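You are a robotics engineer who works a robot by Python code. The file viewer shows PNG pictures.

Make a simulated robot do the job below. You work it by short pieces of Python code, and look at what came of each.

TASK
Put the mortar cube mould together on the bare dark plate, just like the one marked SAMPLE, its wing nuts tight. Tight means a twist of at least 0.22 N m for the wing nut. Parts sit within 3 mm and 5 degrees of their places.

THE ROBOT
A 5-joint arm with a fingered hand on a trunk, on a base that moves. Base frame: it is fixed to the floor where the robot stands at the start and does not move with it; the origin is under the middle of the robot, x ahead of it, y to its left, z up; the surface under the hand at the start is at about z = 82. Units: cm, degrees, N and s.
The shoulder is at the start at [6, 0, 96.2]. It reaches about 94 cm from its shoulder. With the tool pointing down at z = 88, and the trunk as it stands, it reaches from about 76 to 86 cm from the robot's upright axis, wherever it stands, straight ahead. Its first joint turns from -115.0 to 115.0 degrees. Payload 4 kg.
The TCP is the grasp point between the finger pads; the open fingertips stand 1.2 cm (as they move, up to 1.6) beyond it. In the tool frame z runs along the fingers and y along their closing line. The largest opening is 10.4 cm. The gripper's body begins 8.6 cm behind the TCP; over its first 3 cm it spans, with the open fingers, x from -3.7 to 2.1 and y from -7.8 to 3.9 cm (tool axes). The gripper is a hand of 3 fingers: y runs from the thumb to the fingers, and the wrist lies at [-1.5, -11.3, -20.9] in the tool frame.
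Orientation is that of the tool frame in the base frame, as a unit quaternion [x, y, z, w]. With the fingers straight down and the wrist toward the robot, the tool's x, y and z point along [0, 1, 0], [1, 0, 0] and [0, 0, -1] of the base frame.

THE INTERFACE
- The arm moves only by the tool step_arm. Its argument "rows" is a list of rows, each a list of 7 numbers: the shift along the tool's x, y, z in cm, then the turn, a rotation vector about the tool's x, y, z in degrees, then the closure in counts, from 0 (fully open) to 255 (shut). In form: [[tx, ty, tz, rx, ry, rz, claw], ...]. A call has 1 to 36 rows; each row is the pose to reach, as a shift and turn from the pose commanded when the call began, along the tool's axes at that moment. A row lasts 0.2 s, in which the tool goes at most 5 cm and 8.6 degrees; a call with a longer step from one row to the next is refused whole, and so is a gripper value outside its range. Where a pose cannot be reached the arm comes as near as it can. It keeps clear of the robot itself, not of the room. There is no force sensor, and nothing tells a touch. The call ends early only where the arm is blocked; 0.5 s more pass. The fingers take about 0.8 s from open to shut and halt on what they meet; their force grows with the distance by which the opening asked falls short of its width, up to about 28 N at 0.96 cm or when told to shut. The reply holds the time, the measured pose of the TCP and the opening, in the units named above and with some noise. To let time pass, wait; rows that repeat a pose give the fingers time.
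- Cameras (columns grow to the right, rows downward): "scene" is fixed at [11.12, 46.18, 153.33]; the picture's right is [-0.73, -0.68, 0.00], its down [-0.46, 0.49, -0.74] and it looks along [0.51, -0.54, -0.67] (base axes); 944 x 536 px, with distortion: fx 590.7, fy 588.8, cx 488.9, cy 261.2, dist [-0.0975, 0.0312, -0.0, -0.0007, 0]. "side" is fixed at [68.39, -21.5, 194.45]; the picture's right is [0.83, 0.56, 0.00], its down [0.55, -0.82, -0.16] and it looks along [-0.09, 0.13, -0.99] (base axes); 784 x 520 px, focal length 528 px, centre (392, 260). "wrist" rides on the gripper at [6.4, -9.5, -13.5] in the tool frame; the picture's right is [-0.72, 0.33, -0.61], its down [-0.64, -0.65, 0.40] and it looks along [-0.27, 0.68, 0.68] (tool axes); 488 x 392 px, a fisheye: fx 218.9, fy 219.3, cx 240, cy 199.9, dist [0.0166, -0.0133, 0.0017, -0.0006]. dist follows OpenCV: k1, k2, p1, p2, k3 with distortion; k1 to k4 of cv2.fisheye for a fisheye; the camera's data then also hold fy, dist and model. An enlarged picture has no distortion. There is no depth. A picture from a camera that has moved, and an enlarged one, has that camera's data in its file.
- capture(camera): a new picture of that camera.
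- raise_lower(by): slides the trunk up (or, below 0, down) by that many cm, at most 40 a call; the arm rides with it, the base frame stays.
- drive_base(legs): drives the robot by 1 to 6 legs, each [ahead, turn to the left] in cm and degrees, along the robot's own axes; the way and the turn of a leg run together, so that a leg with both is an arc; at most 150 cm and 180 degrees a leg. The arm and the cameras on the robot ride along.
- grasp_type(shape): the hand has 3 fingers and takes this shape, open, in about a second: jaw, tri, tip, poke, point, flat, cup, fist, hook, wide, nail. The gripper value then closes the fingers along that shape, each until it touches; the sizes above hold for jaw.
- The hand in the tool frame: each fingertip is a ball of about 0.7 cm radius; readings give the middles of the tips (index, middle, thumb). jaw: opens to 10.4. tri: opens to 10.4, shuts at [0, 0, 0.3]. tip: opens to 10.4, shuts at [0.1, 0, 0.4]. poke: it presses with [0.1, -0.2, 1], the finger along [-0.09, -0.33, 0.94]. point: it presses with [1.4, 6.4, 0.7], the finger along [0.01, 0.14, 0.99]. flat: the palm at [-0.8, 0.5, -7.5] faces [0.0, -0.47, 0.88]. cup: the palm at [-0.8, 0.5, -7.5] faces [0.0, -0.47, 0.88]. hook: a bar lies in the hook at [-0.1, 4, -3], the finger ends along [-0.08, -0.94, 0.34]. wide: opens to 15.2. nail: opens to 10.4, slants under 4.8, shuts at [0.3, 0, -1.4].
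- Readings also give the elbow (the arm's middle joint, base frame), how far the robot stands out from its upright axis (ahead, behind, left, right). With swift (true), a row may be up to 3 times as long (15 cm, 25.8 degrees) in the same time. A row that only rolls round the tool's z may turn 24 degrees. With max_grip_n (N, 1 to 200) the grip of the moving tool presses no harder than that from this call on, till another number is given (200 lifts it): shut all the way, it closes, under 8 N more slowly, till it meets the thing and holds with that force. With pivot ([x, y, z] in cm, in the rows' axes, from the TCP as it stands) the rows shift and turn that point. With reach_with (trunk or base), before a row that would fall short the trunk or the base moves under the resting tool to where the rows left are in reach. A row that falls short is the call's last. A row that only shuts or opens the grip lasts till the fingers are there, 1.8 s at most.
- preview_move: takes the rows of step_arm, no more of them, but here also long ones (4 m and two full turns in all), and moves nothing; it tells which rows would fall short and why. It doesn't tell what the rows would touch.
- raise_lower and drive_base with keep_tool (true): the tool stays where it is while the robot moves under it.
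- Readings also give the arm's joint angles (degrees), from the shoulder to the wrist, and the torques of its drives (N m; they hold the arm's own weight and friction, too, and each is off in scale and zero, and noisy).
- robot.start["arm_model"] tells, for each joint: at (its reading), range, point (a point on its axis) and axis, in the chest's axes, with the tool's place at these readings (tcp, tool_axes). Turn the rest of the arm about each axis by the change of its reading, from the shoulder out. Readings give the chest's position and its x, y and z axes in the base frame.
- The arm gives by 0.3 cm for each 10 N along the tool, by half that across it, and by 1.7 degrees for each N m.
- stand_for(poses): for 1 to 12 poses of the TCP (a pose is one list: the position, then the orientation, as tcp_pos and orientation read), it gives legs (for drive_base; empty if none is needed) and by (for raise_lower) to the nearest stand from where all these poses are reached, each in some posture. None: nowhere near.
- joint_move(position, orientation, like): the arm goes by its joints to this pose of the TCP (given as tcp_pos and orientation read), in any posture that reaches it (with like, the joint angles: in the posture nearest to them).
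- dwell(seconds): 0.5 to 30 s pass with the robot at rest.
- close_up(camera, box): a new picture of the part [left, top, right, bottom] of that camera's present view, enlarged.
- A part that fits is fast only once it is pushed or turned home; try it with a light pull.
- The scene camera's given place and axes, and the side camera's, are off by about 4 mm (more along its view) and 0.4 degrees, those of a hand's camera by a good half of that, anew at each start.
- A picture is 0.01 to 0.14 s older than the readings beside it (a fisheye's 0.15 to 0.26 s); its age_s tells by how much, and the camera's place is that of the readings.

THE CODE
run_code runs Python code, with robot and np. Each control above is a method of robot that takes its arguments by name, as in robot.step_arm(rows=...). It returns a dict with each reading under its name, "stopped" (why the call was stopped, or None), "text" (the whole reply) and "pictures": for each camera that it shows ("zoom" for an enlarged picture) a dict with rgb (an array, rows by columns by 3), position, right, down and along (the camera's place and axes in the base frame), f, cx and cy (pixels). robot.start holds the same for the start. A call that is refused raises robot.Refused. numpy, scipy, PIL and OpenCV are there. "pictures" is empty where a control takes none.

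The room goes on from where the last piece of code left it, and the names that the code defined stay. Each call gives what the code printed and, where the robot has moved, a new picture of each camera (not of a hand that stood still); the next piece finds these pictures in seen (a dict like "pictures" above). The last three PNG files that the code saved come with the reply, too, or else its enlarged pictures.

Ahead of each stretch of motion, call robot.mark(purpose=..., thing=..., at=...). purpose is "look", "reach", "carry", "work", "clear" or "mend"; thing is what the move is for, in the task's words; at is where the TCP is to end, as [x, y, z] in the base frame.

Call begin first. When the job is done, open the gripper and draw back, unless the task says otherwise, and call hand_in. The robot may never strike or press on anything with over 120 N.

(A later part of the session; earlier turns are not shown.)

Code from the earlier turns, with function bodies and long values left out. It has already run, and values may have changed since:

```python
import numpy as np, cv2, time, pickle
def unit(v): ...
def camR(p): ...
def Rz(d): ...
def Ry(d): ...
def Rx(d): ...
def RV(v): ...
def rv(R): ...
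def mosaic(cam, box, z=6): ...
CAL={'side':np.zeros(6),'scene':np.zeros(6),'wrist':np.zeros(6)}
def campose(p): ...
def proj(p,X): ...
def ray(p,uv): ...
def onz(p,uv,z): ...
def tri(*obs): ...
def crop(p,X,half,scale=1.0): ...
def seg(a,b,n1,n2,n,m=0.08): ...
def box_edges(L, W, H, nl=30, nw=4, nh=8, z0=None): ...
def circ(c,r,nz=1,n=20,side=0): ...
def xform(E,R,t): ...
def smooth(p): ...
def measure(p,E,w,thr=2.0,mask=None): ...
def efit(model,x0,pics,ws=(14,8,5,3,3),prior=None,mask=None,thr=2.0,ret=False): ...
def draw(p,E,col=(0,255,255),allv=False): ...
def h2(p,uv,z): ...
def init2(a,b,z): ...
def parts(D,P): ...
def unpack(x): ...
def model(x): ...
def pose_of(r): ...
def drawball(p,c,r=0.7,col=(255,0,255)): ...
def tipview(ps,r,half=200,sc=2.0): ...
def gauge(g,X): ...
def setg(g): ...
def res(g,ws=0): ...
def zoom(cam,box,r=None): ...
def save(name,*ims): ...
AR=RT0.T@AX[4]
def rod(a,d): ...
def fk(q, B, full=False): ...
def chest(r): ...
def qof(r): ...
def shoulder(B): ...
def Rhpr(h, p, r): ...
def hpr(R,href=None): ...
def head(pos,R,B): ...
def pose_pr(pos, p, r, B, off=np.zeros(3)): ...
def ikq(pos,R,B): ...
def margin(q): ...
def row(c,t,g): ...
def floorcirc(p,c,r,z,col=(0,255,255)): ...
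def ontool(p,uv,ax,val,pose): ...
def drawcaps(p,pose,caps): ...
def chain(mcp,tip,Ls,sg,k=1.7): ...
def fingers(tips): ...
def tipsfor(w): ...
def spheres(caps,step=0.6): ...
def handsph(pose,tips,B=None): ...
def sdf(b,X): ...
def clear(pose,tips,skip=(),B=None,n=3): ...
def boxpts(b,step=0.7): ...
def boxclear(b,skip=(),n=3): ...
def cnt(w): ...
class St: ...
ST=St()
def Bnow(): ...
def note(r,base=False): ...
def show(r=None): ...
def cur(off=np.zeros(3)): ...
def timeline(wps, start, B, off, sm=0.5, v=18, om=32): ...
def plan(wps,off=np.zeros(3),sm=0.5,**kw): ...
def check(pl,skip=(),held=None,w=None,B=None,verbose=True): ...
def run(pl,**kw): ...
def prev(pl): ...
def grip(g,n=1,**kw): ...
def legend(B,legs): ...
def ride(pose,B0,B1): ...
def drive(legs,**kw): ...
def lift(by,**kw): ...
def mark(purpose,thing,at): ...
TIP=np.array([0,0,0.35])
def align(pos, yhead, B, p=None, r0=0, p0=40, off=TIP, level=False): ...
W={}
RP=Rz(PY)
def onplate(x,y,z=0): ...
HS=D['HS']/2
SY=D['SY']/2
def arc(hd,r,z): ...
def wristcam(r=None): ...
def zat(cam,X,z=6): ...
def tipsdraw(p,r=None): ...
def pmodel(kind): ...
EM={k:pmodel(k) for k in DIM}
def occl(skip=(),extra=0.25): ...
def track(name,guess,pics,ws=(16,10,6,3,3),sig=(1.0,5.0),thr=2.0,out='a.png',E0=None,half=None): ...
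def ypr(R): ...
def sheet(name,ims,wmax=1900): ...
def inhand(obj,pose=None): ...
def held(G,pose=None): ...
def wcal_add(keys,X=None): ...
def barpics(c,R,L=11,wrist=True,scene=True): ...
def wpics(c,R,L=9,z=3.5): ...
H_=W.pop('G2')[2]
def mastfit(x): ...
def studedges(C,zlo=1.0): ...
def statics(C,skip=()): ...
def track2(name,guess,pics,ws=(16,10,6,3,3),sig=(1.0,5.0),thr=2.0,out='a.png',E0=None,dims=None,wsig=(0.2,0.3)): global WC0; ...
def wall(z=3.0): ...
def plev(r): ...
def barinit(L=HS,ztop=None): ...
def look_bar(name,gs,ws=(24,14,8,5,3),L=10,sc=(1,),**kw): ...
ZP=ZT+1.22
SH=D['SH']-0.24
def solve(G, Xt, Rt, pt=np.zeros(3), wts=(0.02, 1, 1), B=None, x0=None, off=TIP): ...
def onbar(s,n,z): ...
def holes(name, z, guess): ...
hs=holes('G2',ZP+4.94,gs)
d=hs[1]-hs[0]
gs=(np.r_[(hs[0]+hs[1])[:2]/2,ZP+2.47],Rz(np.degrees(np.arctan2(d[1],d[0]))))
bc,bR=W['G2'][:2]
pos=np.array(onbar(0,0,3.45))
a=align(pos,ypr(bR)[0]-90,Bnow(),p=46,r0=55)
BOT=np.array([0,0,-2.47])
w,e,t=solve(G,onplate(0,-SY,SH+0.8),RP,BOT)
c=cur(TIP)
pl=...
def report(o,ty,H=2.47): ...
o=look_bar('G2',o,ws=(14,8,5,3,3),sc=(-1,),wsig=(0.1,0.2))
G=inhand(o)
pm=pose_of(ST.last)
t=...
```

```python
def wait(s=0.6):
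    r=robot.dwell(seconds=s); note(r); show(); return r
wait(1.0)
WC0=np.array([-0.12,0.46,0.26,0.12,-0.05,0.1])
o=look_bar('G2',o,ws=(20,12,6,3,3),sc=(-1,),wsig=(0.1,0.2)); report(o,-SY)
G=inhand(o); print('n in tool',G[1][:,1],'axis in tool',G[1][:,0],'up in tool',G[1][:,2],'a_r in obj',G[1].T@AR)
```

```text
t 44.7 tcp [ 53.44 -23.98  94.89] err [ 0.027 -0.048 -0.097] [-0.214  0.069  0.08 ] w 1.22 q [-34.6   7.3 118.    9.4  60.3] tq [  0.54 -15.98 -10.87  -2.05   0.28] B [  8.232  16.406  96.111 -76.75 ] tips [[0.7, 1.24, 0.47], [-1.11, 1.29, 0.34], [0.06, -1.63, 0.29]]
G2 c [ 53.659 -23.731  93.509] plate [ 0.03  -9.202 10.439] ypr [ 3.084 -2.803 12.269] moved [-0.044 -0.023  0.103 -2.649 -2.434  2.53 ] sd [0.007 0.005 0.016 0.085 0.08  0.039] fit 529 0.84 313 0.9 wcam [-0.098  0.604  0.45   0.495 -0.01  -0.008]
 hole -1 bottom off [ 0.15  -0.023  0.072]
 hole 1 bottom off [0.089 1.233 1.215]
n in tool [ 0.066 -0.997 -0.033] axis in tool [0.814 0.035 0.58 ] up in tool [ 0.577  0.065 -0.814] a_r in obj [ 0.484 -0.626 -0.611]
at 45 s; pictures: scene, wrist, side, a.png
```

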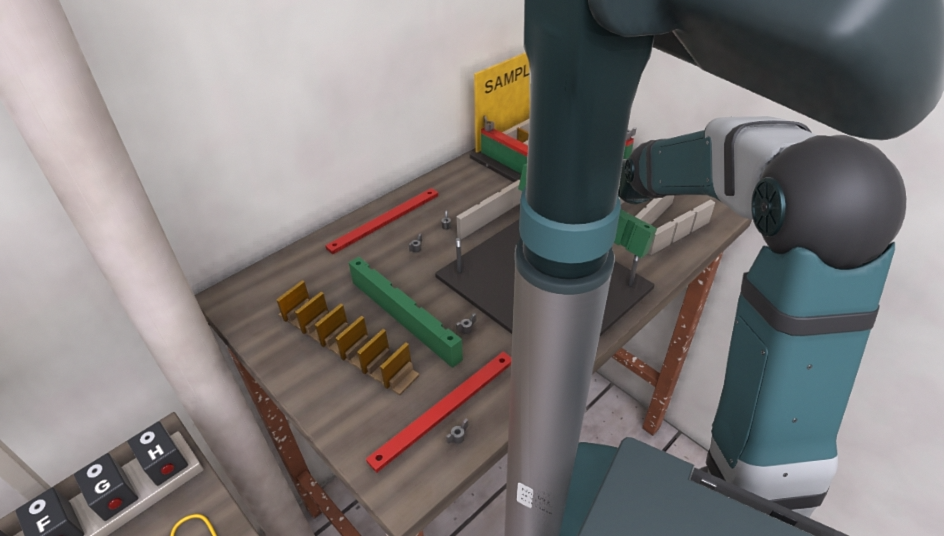

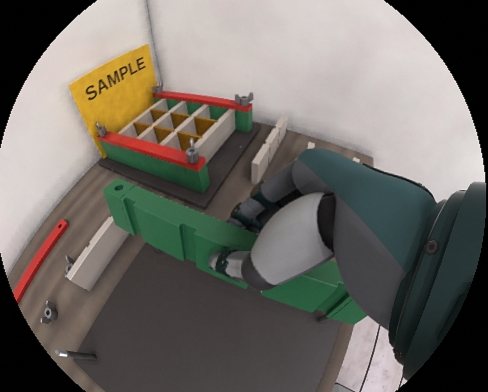

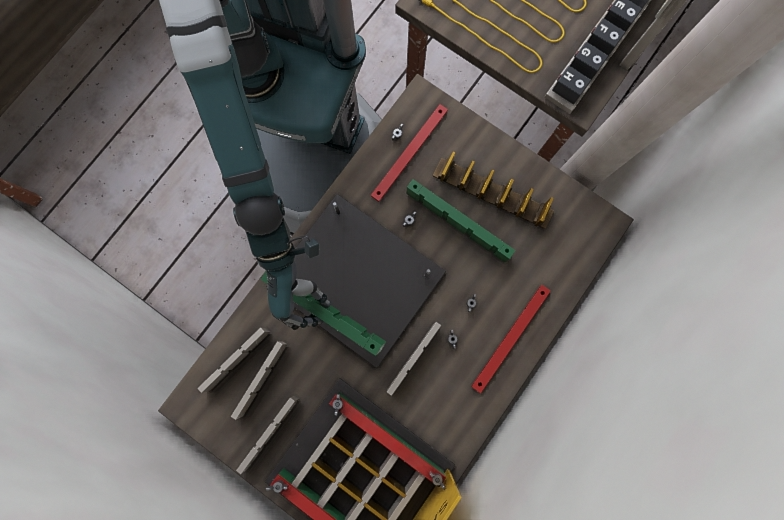

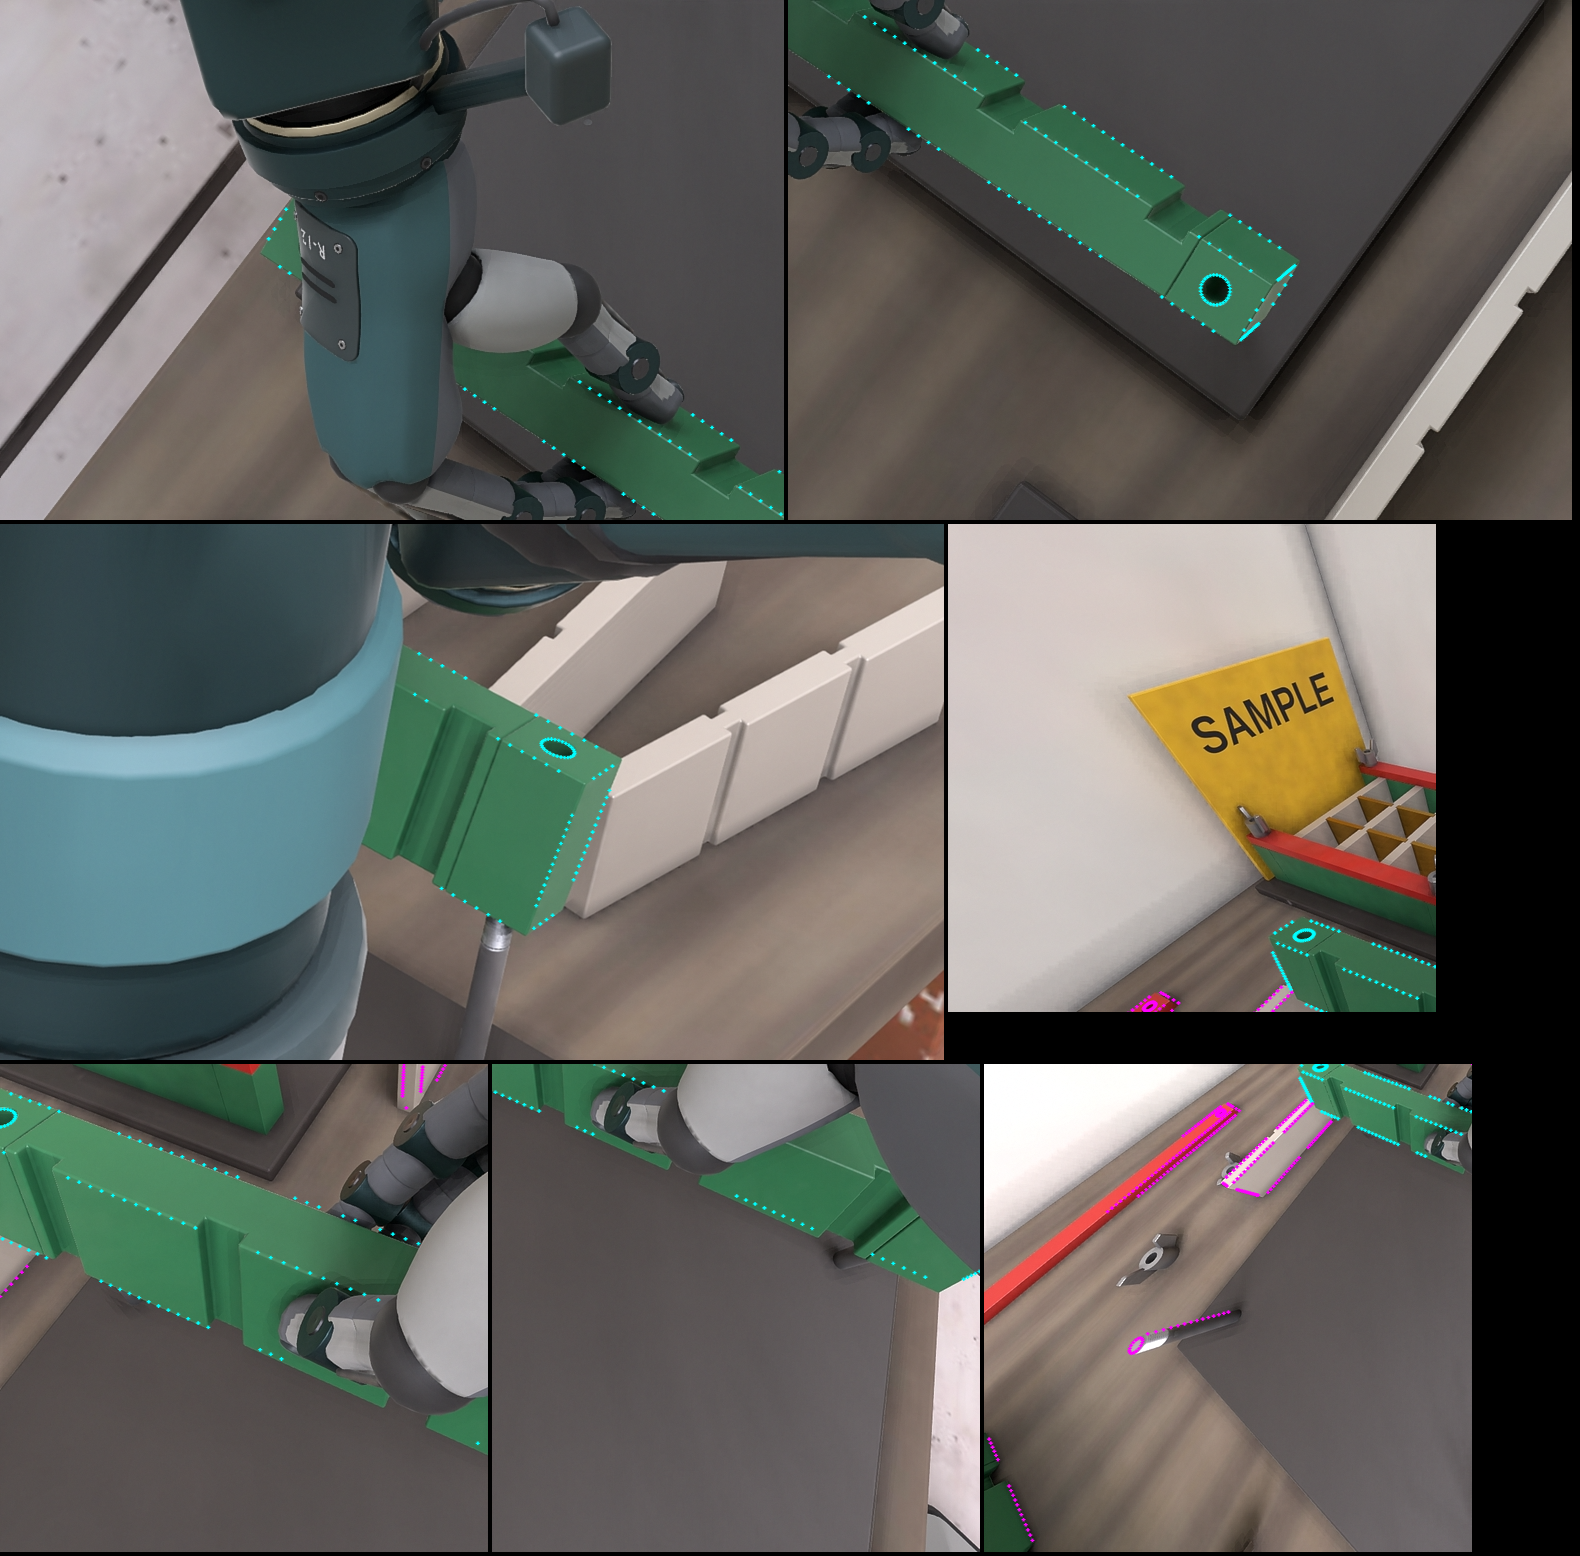

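```python
def quick(name,o,ty,ws=(20,12,6,3,3),sc=(-1,),out=None,H=2.47):
    o=track2(name,o,[zat('side',o[0]+o[1]@[s*10,0,0]) for s in(-1,1)]+[zat('scene',o[0]+o[1]@[s*10,0,0]) for s in sc],ws=ws,out=out); report(o,ty,H); return o
for i in range(2):
    wait(0.6); o=quick('G2',o,-SY,out='a.png')
```

```text
t 45.3 tcp [ 53.45 -23.98  94.89] err [ 0.037 -0.048 -0.097] [-0.214  0.069  0.08 ] w 1.21 q [-34.6   7.3 118.    9.4  60.3] tq [  0.38 -15.57 -11.18  -2.03   0.3 ] B [  8.233  16.404  96.111 -76.75 ] tips [[0.7, 1.24, 0.47], [-1.11, 1.29, 0.34], [-0.04, -1.7, 0.34]]
G2 c [ 53.641 -23.745  93.436] plate [ 0.012 -9.217 10.366] ypr [ 4.383 -2.843 11.249] moved [-0.018 -0.014 -0.073 -1.017 -0.064  1.249] sd [0.006 0.005 0.028 0.09  0.147 0.036] fit 274 0.99 12 1.0 wcam [-0.105  0.561  0.393  0.382 -0.022  0.025]
 hole -1 bottom off [ 0.144 -0.342 -0.019]
 hole 1 bottom off [0.047 1.442 1.141]
t 45.9 tcp [ 53.45 -23.98  94.89] err [ 0.037 -0.048 -0.097] [-0.214  0.069  0.08 ] w 1.21 q [-34.6   7.3 118.    9.4  60.3] tq [  0.36 -15.77 -11.14  -2.05   0.3 ] B [  8.234  16.403  96.111 -76.75 ] tips [[0.7, 1.24, 0.47], [-1.11, 1.29, 0.34], [-0.04, -1.7, 0.34]]
G2 c [ 53.641 -23.745  93.435] plate [ 0.012 -9.216 10.365] ypr [ 4.375 -2.826 11.256] moved [-0.     0.    -0.     0.006  0.018 -0.007] sd [0.006 0.005 0.029 0.09  0.15  0.039] fit 275 0.99 12 1.0 wcam [-0.105  0.561  0.393  0.382 -0.022  0.025]
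 hole -1 bottom off [ 0.143 -0.341 -0.015]
 hole 1 bottom off [0.046 1.441 1.137]
at 46 s; pictures: scene, wrist, side, a.png
```

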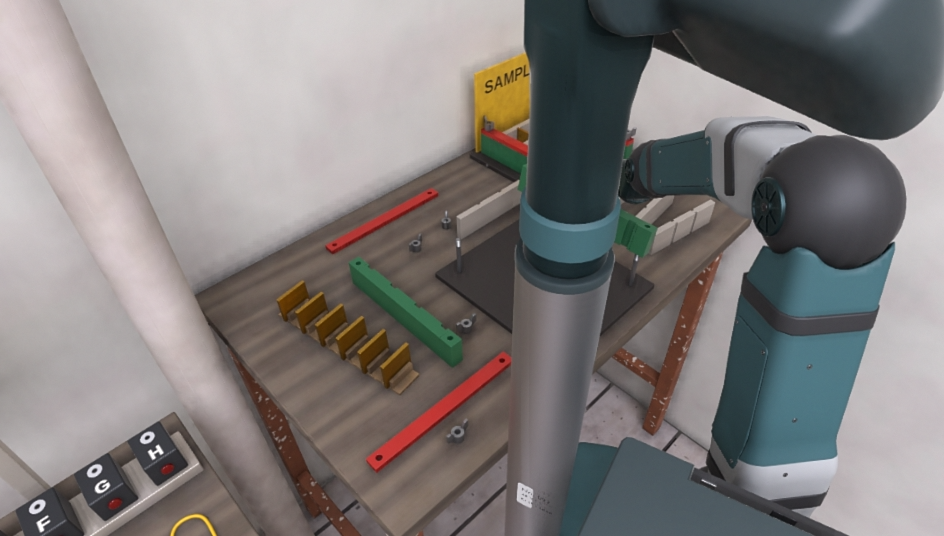

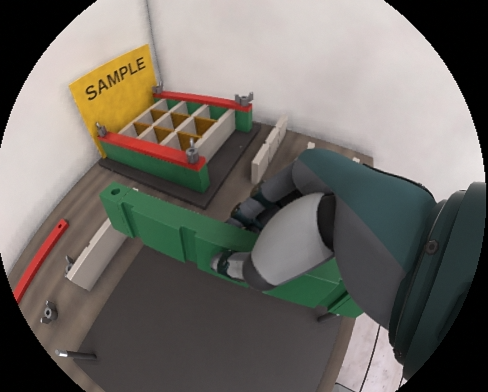

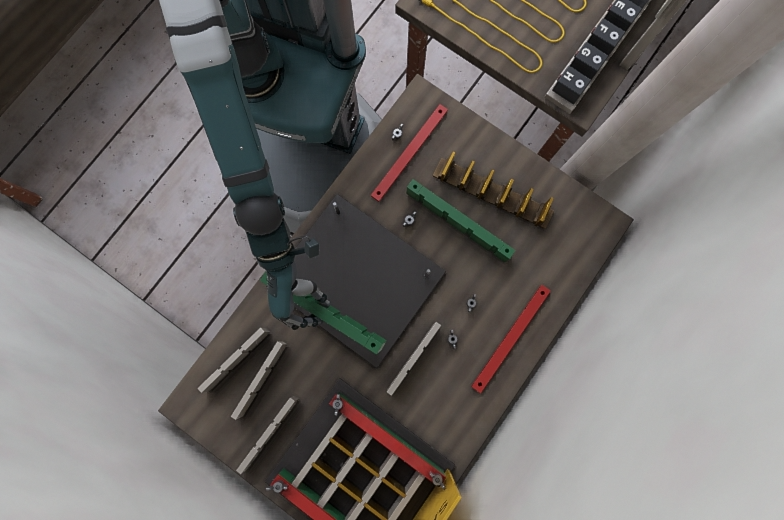

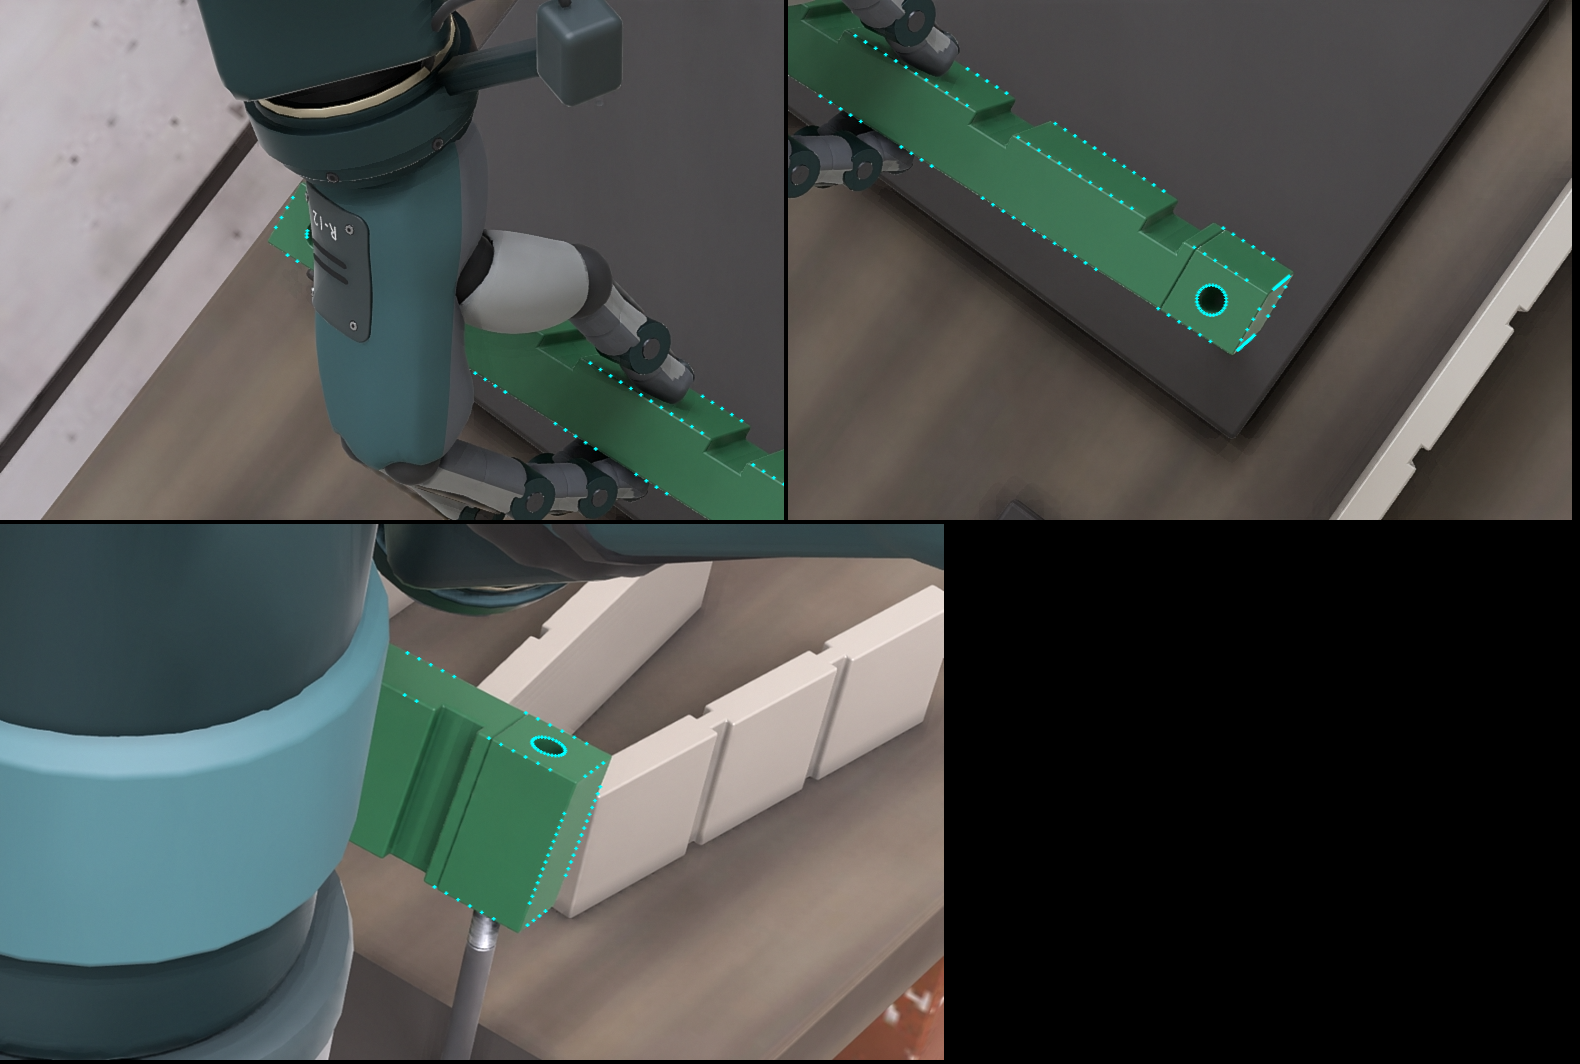

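```python
def nudge(d,T=0.8,dp=0,dr=0,g=None,off=TIP,sm=0.3,**kw):
    c=cur(off); ds=np.atleast_2d(d); Ts=np.broadcast_to(T,len(ds)); dps=np.broadcast_to(dp,len(ds)); drs=np.broadcast_to(dr,len(ds))
    return run(plan([list(c[:3]+RP@x)+[c[3]+a,c[4]+b,g,-float(t)] for x,t,a,b in zip(ds,Ts,dps,drs)],off=off,sm=sm),**kw)
nudge([[-0.14,0.15,-0.05],[-0.14,0.25,-0.35]],[0.5,0.6])
o=quick('G2',o,-SY,out='a.png')
```

```text
t 47.3 tcp [ 53.27 -23.74  94.54] err [-0.013 -0.063 -0.097] [-0.108  0.07   0.011] w 1.21 q [-34.6   7.3 118.7   8.8  60.3] tq [  0.66 -15.62 -10.98  -1.91   0.26] B [  8.235  16.402  96.111 -76.749] tips [[0.7, 1.24, 0.47], [-1.11, 1.29, 0.34], [-0.04, -1.7, 0.34]]
G2 c [ 53.5   -23.565  93.088] plate [-0.136 -9.043 10.018] ypr [ 4.853 -1.155 11.194] moved [-0.141  0.179 -0.347 -0.128  1.667  0.476] sd [0.008 0.005 0.03  0.089 0.165 0.035] fit 261 0.98 12 1.0 wcam [-0.105  0.561  0.393  0.382 -0.022  0.025]
 hole -1 bottom off [-0.084 -0.273 -0.025]
 hole 1 bottom off [-0.173  1.705  0.446]
at 47 s; pictures: scene, wrist, side, a.png
```

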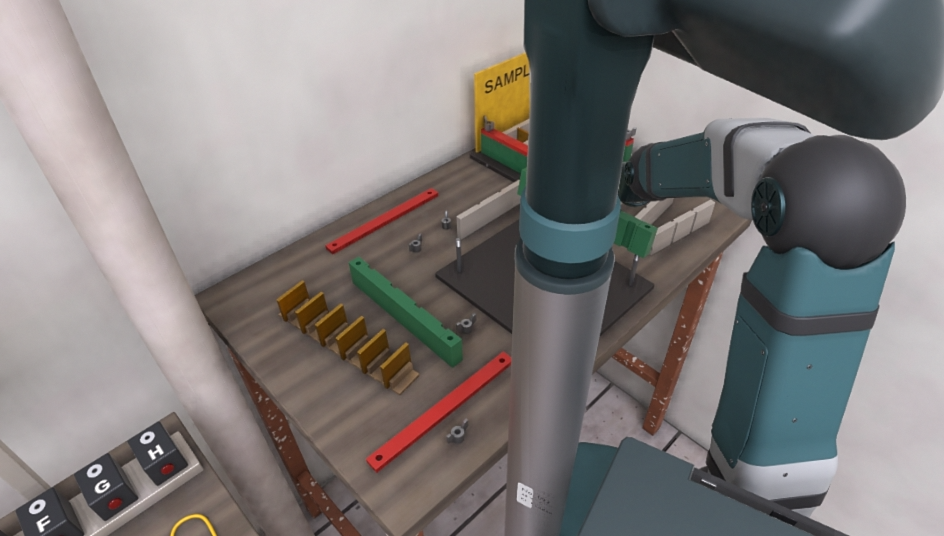

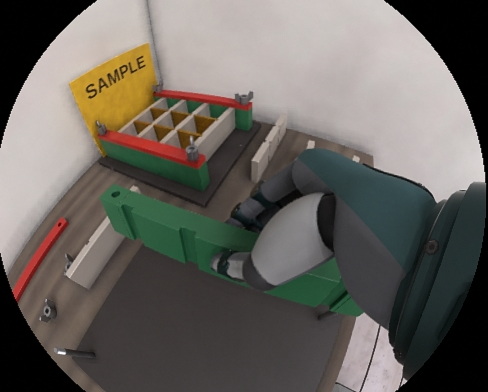

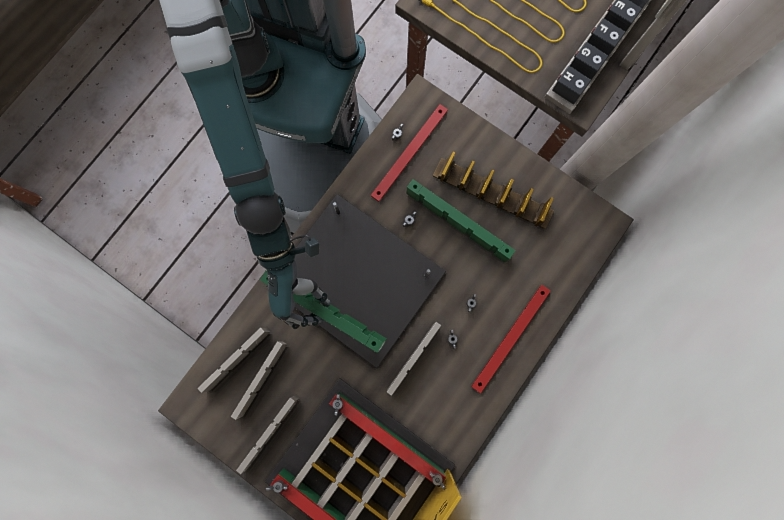

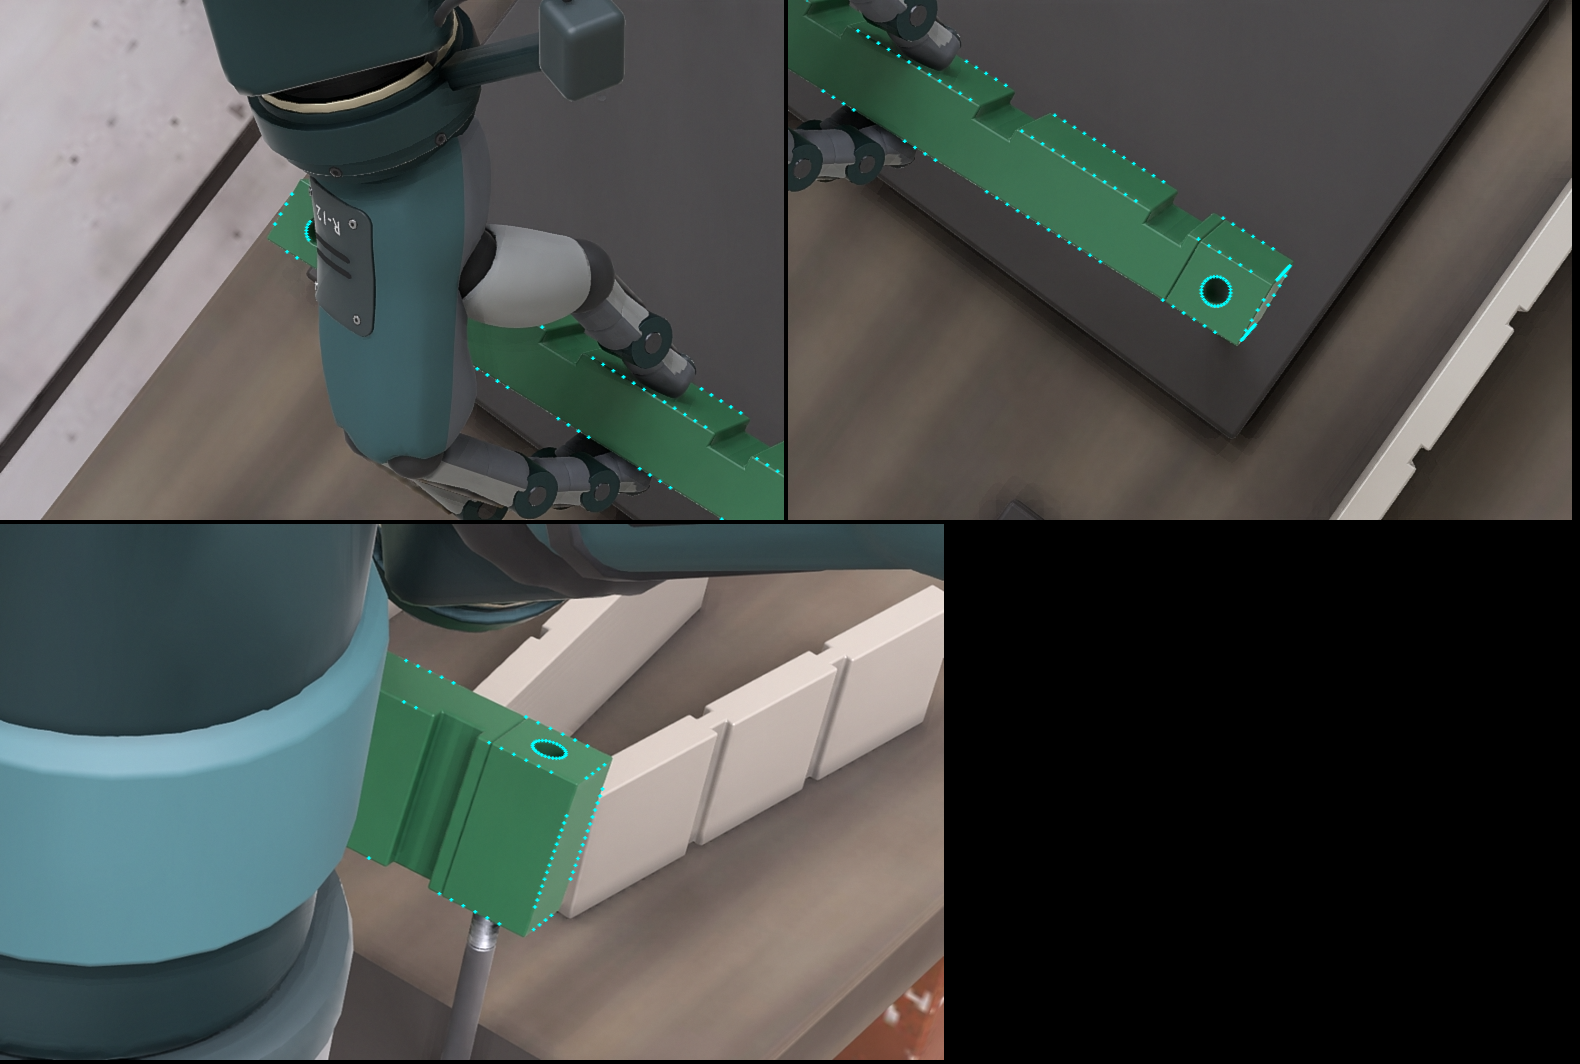

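```python
nudge([[0.06,0.65,0.08]],1.0)
o=quick('G2',o,-SY,out='a.png')
```

```text
t 49.1 tcp [ 53.24 -22.96  94.66] err [-0.131  0.072 -0.057] [0.064 0.251 0.013] w 1.21 q [-35.2   6.7 119.2   9.1  60.5] tq [ -0.27 -15.52 -11.75  -2.26   0.32] B [  8.235  16.401  96.111 -76.749] tips [[0.7, 1.24, 0.47], [-1.11, 1.43, 0.3], [-0.12, -1.63, 0.33]]
G2 c [ 53.303 -23.369  91.912] plate [-0.341 -8.855  8.842] ypr [4.396 4.814 7.885] moved [-0.196  0.196 -1.177 -3.543  5.831 -0.351] sd [0.013 0.008 0.06  0.182 0.306 0.055] fit 139 0.65 12 1.0 wcam [-0.105  0.561  0.393  0.382 -0.022  0.025]
 hole -1 bottom off [-0.496 -0.149 -0.   ]
 hole 1 bottom off [-0.647  1.637 -1.963]
at 49 s; pictures: scene, wrist, side, a.png
```

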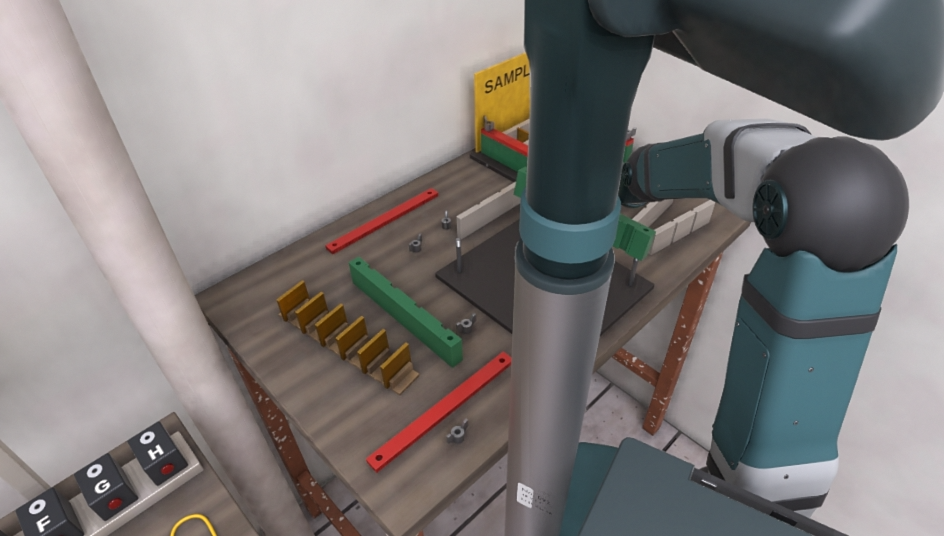

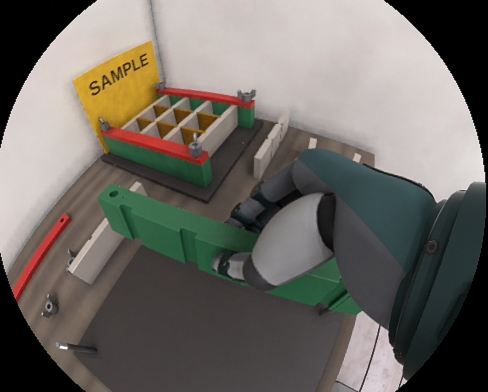

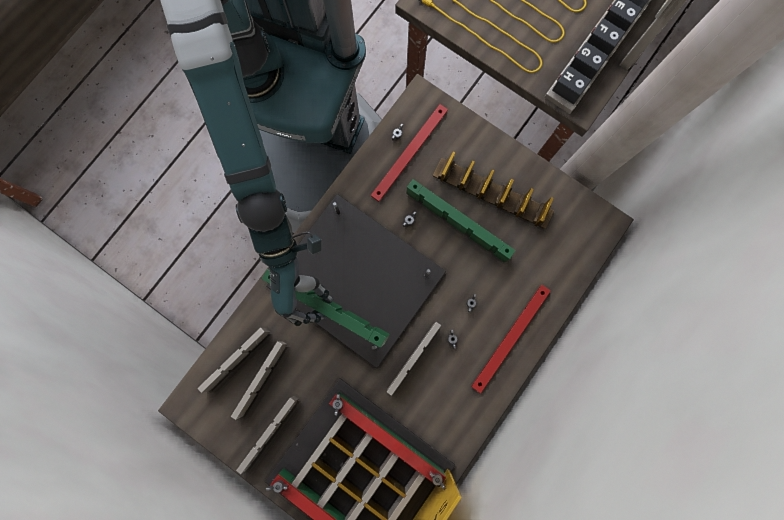

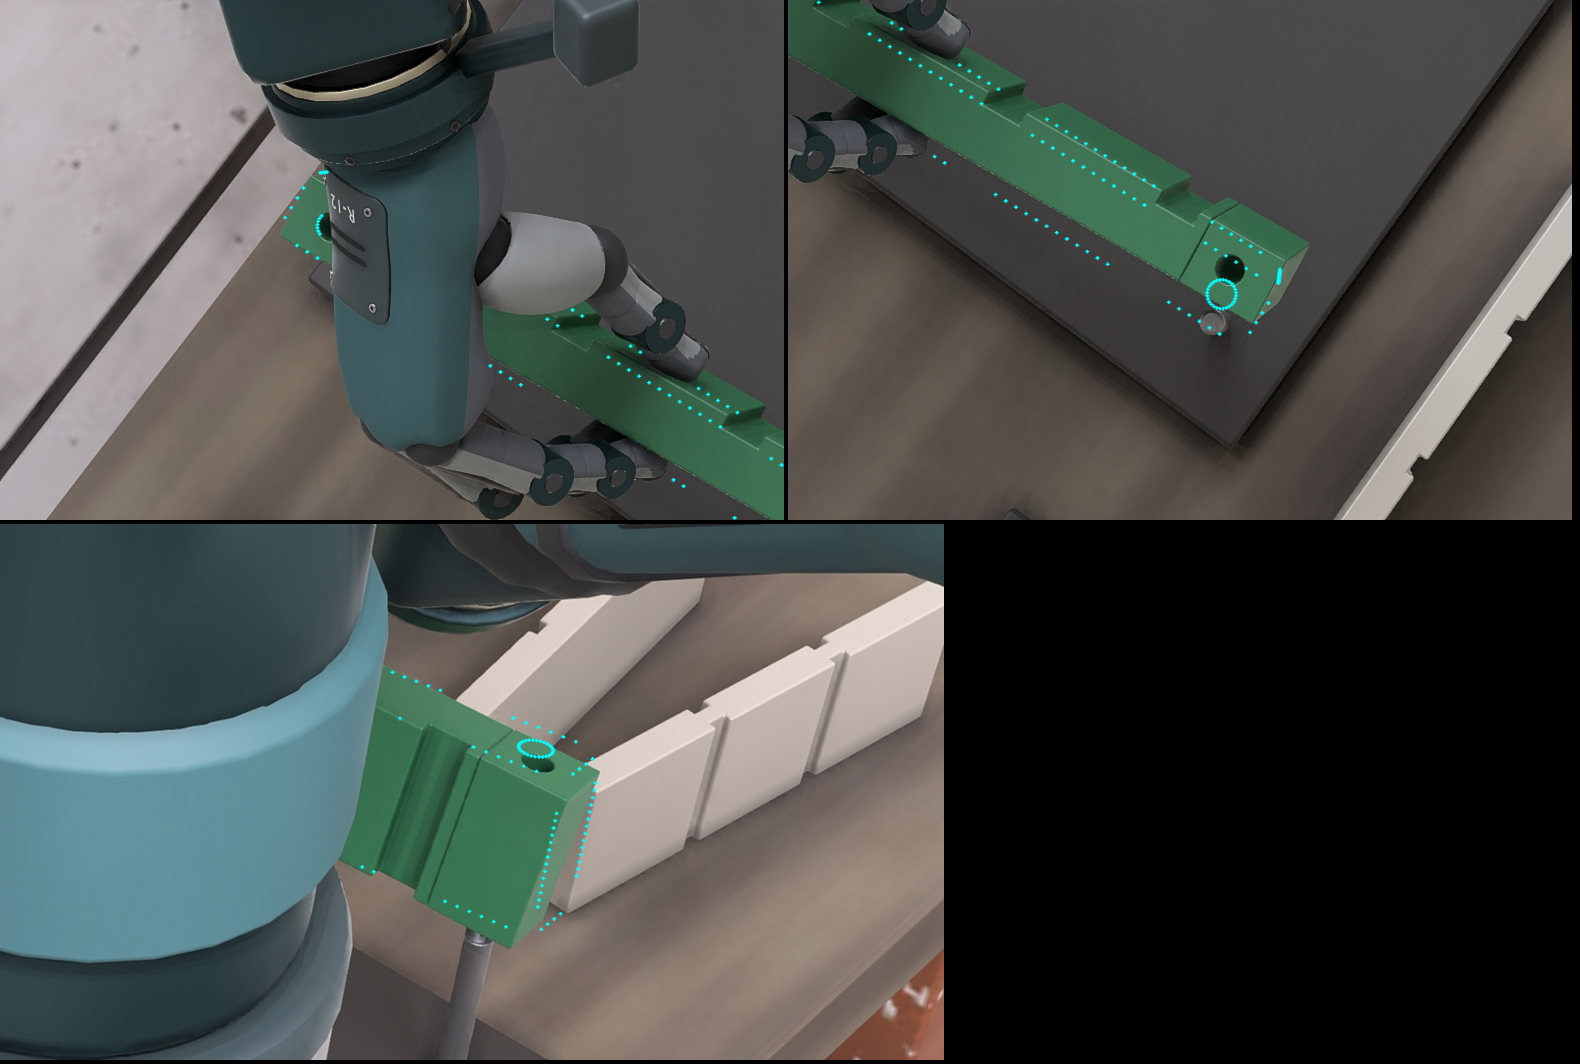

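```python
lib = r'''
def fastfit(E0,c,R,pics,mk,ws,thr=2.0,sig=(1.0,5.0)):
    # Gauss-Newton edge fit, returns pose and score
    vis=None
    for w in ws:
        E=xform(E0,R,c)
        if vis is None: vis=[mk(p,E[:,:3]) for p in pics]
        Ms=[measure(p,E,w,thr,lambda p_,X,v=v:v) for p,v in zip(pics,vis)]
        A=[];b=[]
        for p,(i,q,n) in zip(pics,Ms):
            if len(i)==0: continue
            X=E[i,:3]; u=proj(p,X); g=np.stack([((proj(p,X+0.01*np.eye(3)[k])-u)*n).sum(1)/0.01 for k in range(3)],1)
            A.append(np.c_[g,np.cross(X-c,g)*np.pi/180]); b.append(((q-u)*n).sum(1))
        if not A: return c,R,0
        A=np.vstack(A);b=np.concatenate(b); x=np.zeros(6); P_=np.diag([1/sig[0]**2]*3+[1/sig[1]**2]*3)*4
        for k in range(6):
            r=b-A@x; wt=1/(1+(r/max(0.8,w/(1.5+k)))**2); x=np.linalg.solve((A*wt[:,None]).T@A+P_,(A*wt[:,None]).T@b)
        c=c+x[:3]; R=RV(x[3:])@R
    return c,R,float(np.exp(-0.5*((b-A@x)/0.8)**2).sum())
def search(name,guess,pics,n=30,sp=0.25,sr=3.0,ws=(20,14,10,6,4,3,3),E0=None,seed=0):
    E0=EM[name[0]] if E0 is None else E0; old=W.pop(name,None); mk=occl(()); rg=np.random.default_rng(seed); best=None; CAL['wrist']=WC0.copy()
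    gl=guess if isinstance(guess,list) else [guess]
    for i in range(n):
        g=gl[i%len(gl)]; k=0 if i<len(gl) else 1
        if i>n//2 and i%2: g=best; k=0.5
        r=fastfit(E0,g[0]+k*sp*rg.normal(size=3),RV(k*np.array(sr)*rg.normal(size=3))@g[1],pics,mk,ws)
        if best is None or r[2]>best[2]: best=r
    if old is not None: W[name]=old
    return best[:2]
def quick(name,o,ty,sc=(-1,),out='a.png',H=2.47,wr=False,L=10,**kw):
    g=o[0] if isinstance(o,list) else o
    pics=[zat('side',g[0]+g[1]@[s*L,0,0]) for s in(-1,1)]+[zat('scene',g[0]+g[1]@[s*L,0,0]) for s in sc]+(wall() if wr else [])
    o=search(name,o,pics,**kw); o=track2(name,o,pics,ws=(4,3),out=out)
    if ty is not None: report(o,ty,H)
    return o
'''
open('lib8.py','w').write(lib); exec(lib)
t0=time.time(); o=quick('G2',(onplate(-0.1,-8.5,10.1),RP@Rz(6)@Ry(-3)@Rx(11)),-SY); print(time.time()-t0)
```

```text
G2 c [ 53.521 -22.866  93.103] plate [-0.144 -8.343 10.033] ypr [ 6.465 -3.285 10.358] moved [ 0.002 -0.002 -0.001  0.004 -0.017  0.017] sd [0.006 0.005 0.024 0.088 0.13  0.039] fit 284 0.98 12 1.0 wcam [-0.105  0.561  0.393  0.382 -0.022  0.025]
 hole -1 bottom off [ 0.038  0.076 -0.448]
 hole 1 bottom off [-0.149  2.705  0.892]
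8.033202886581421
at 49 s; pictures: a.png
```

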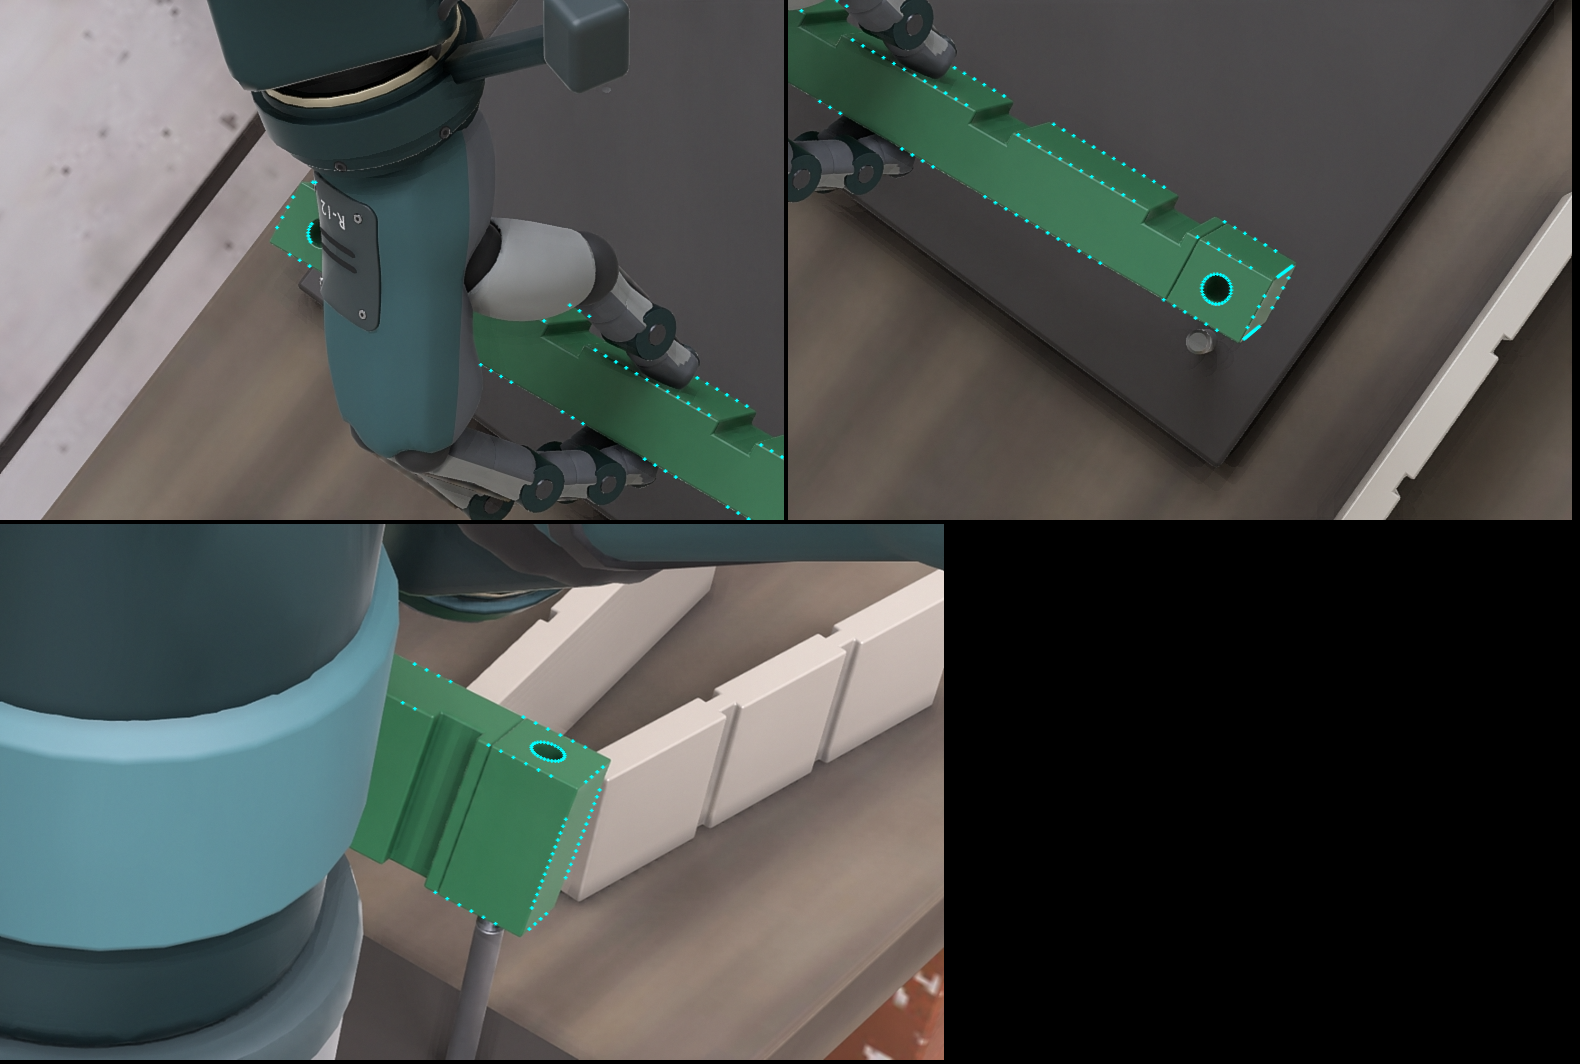

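```python
nudge([[0.0,-1.3,-0.15]],1.2)
o=quick('G2',(o[0]+RP@[0,-1.3,-0.15],RP@Rz(0.3)@Ry(-2.5)@Rx(10.5)),-SY)
```

```text
t 51.1 tcp [ 53.35 -24.47  94.59] err [ 0.034 -0.143  0.023] [ 0.334  0.232 -0.08 ] w 1.16 q [-34.1   8.1 117.7   9.5  60.6] tq [ -0.32 -15.92 -12.07  -2.68   0.29] B [  8.236  16.401  96.11  -76.749] tips [[0.48, 1.34, 0.49], [-1.07, 1.31, 0.39], [0.15, -1.78, 0.26]]
G2 c [ 53.528 -24.148  93.017] plate [-0.084 -9.623  9.947] ypr [ 0.889 -3.082 12.673] moved [ 0.002 -0.001  0.002  0.009 -0.036  0.009] sd [0.006 0.005 0.024 0.091 0.136 0.039] fit 272 0.99 12 1.0 wcam [-0.105  0.561  0.393  0.382 -0.022  0.025]
 hole -1 bottom off [ 0.055  0.016 -0.473]
 hole 1 bottom off [0.019 0.378 0.784]
at 51 s; pictures: scene, wrist, side, a.png
```

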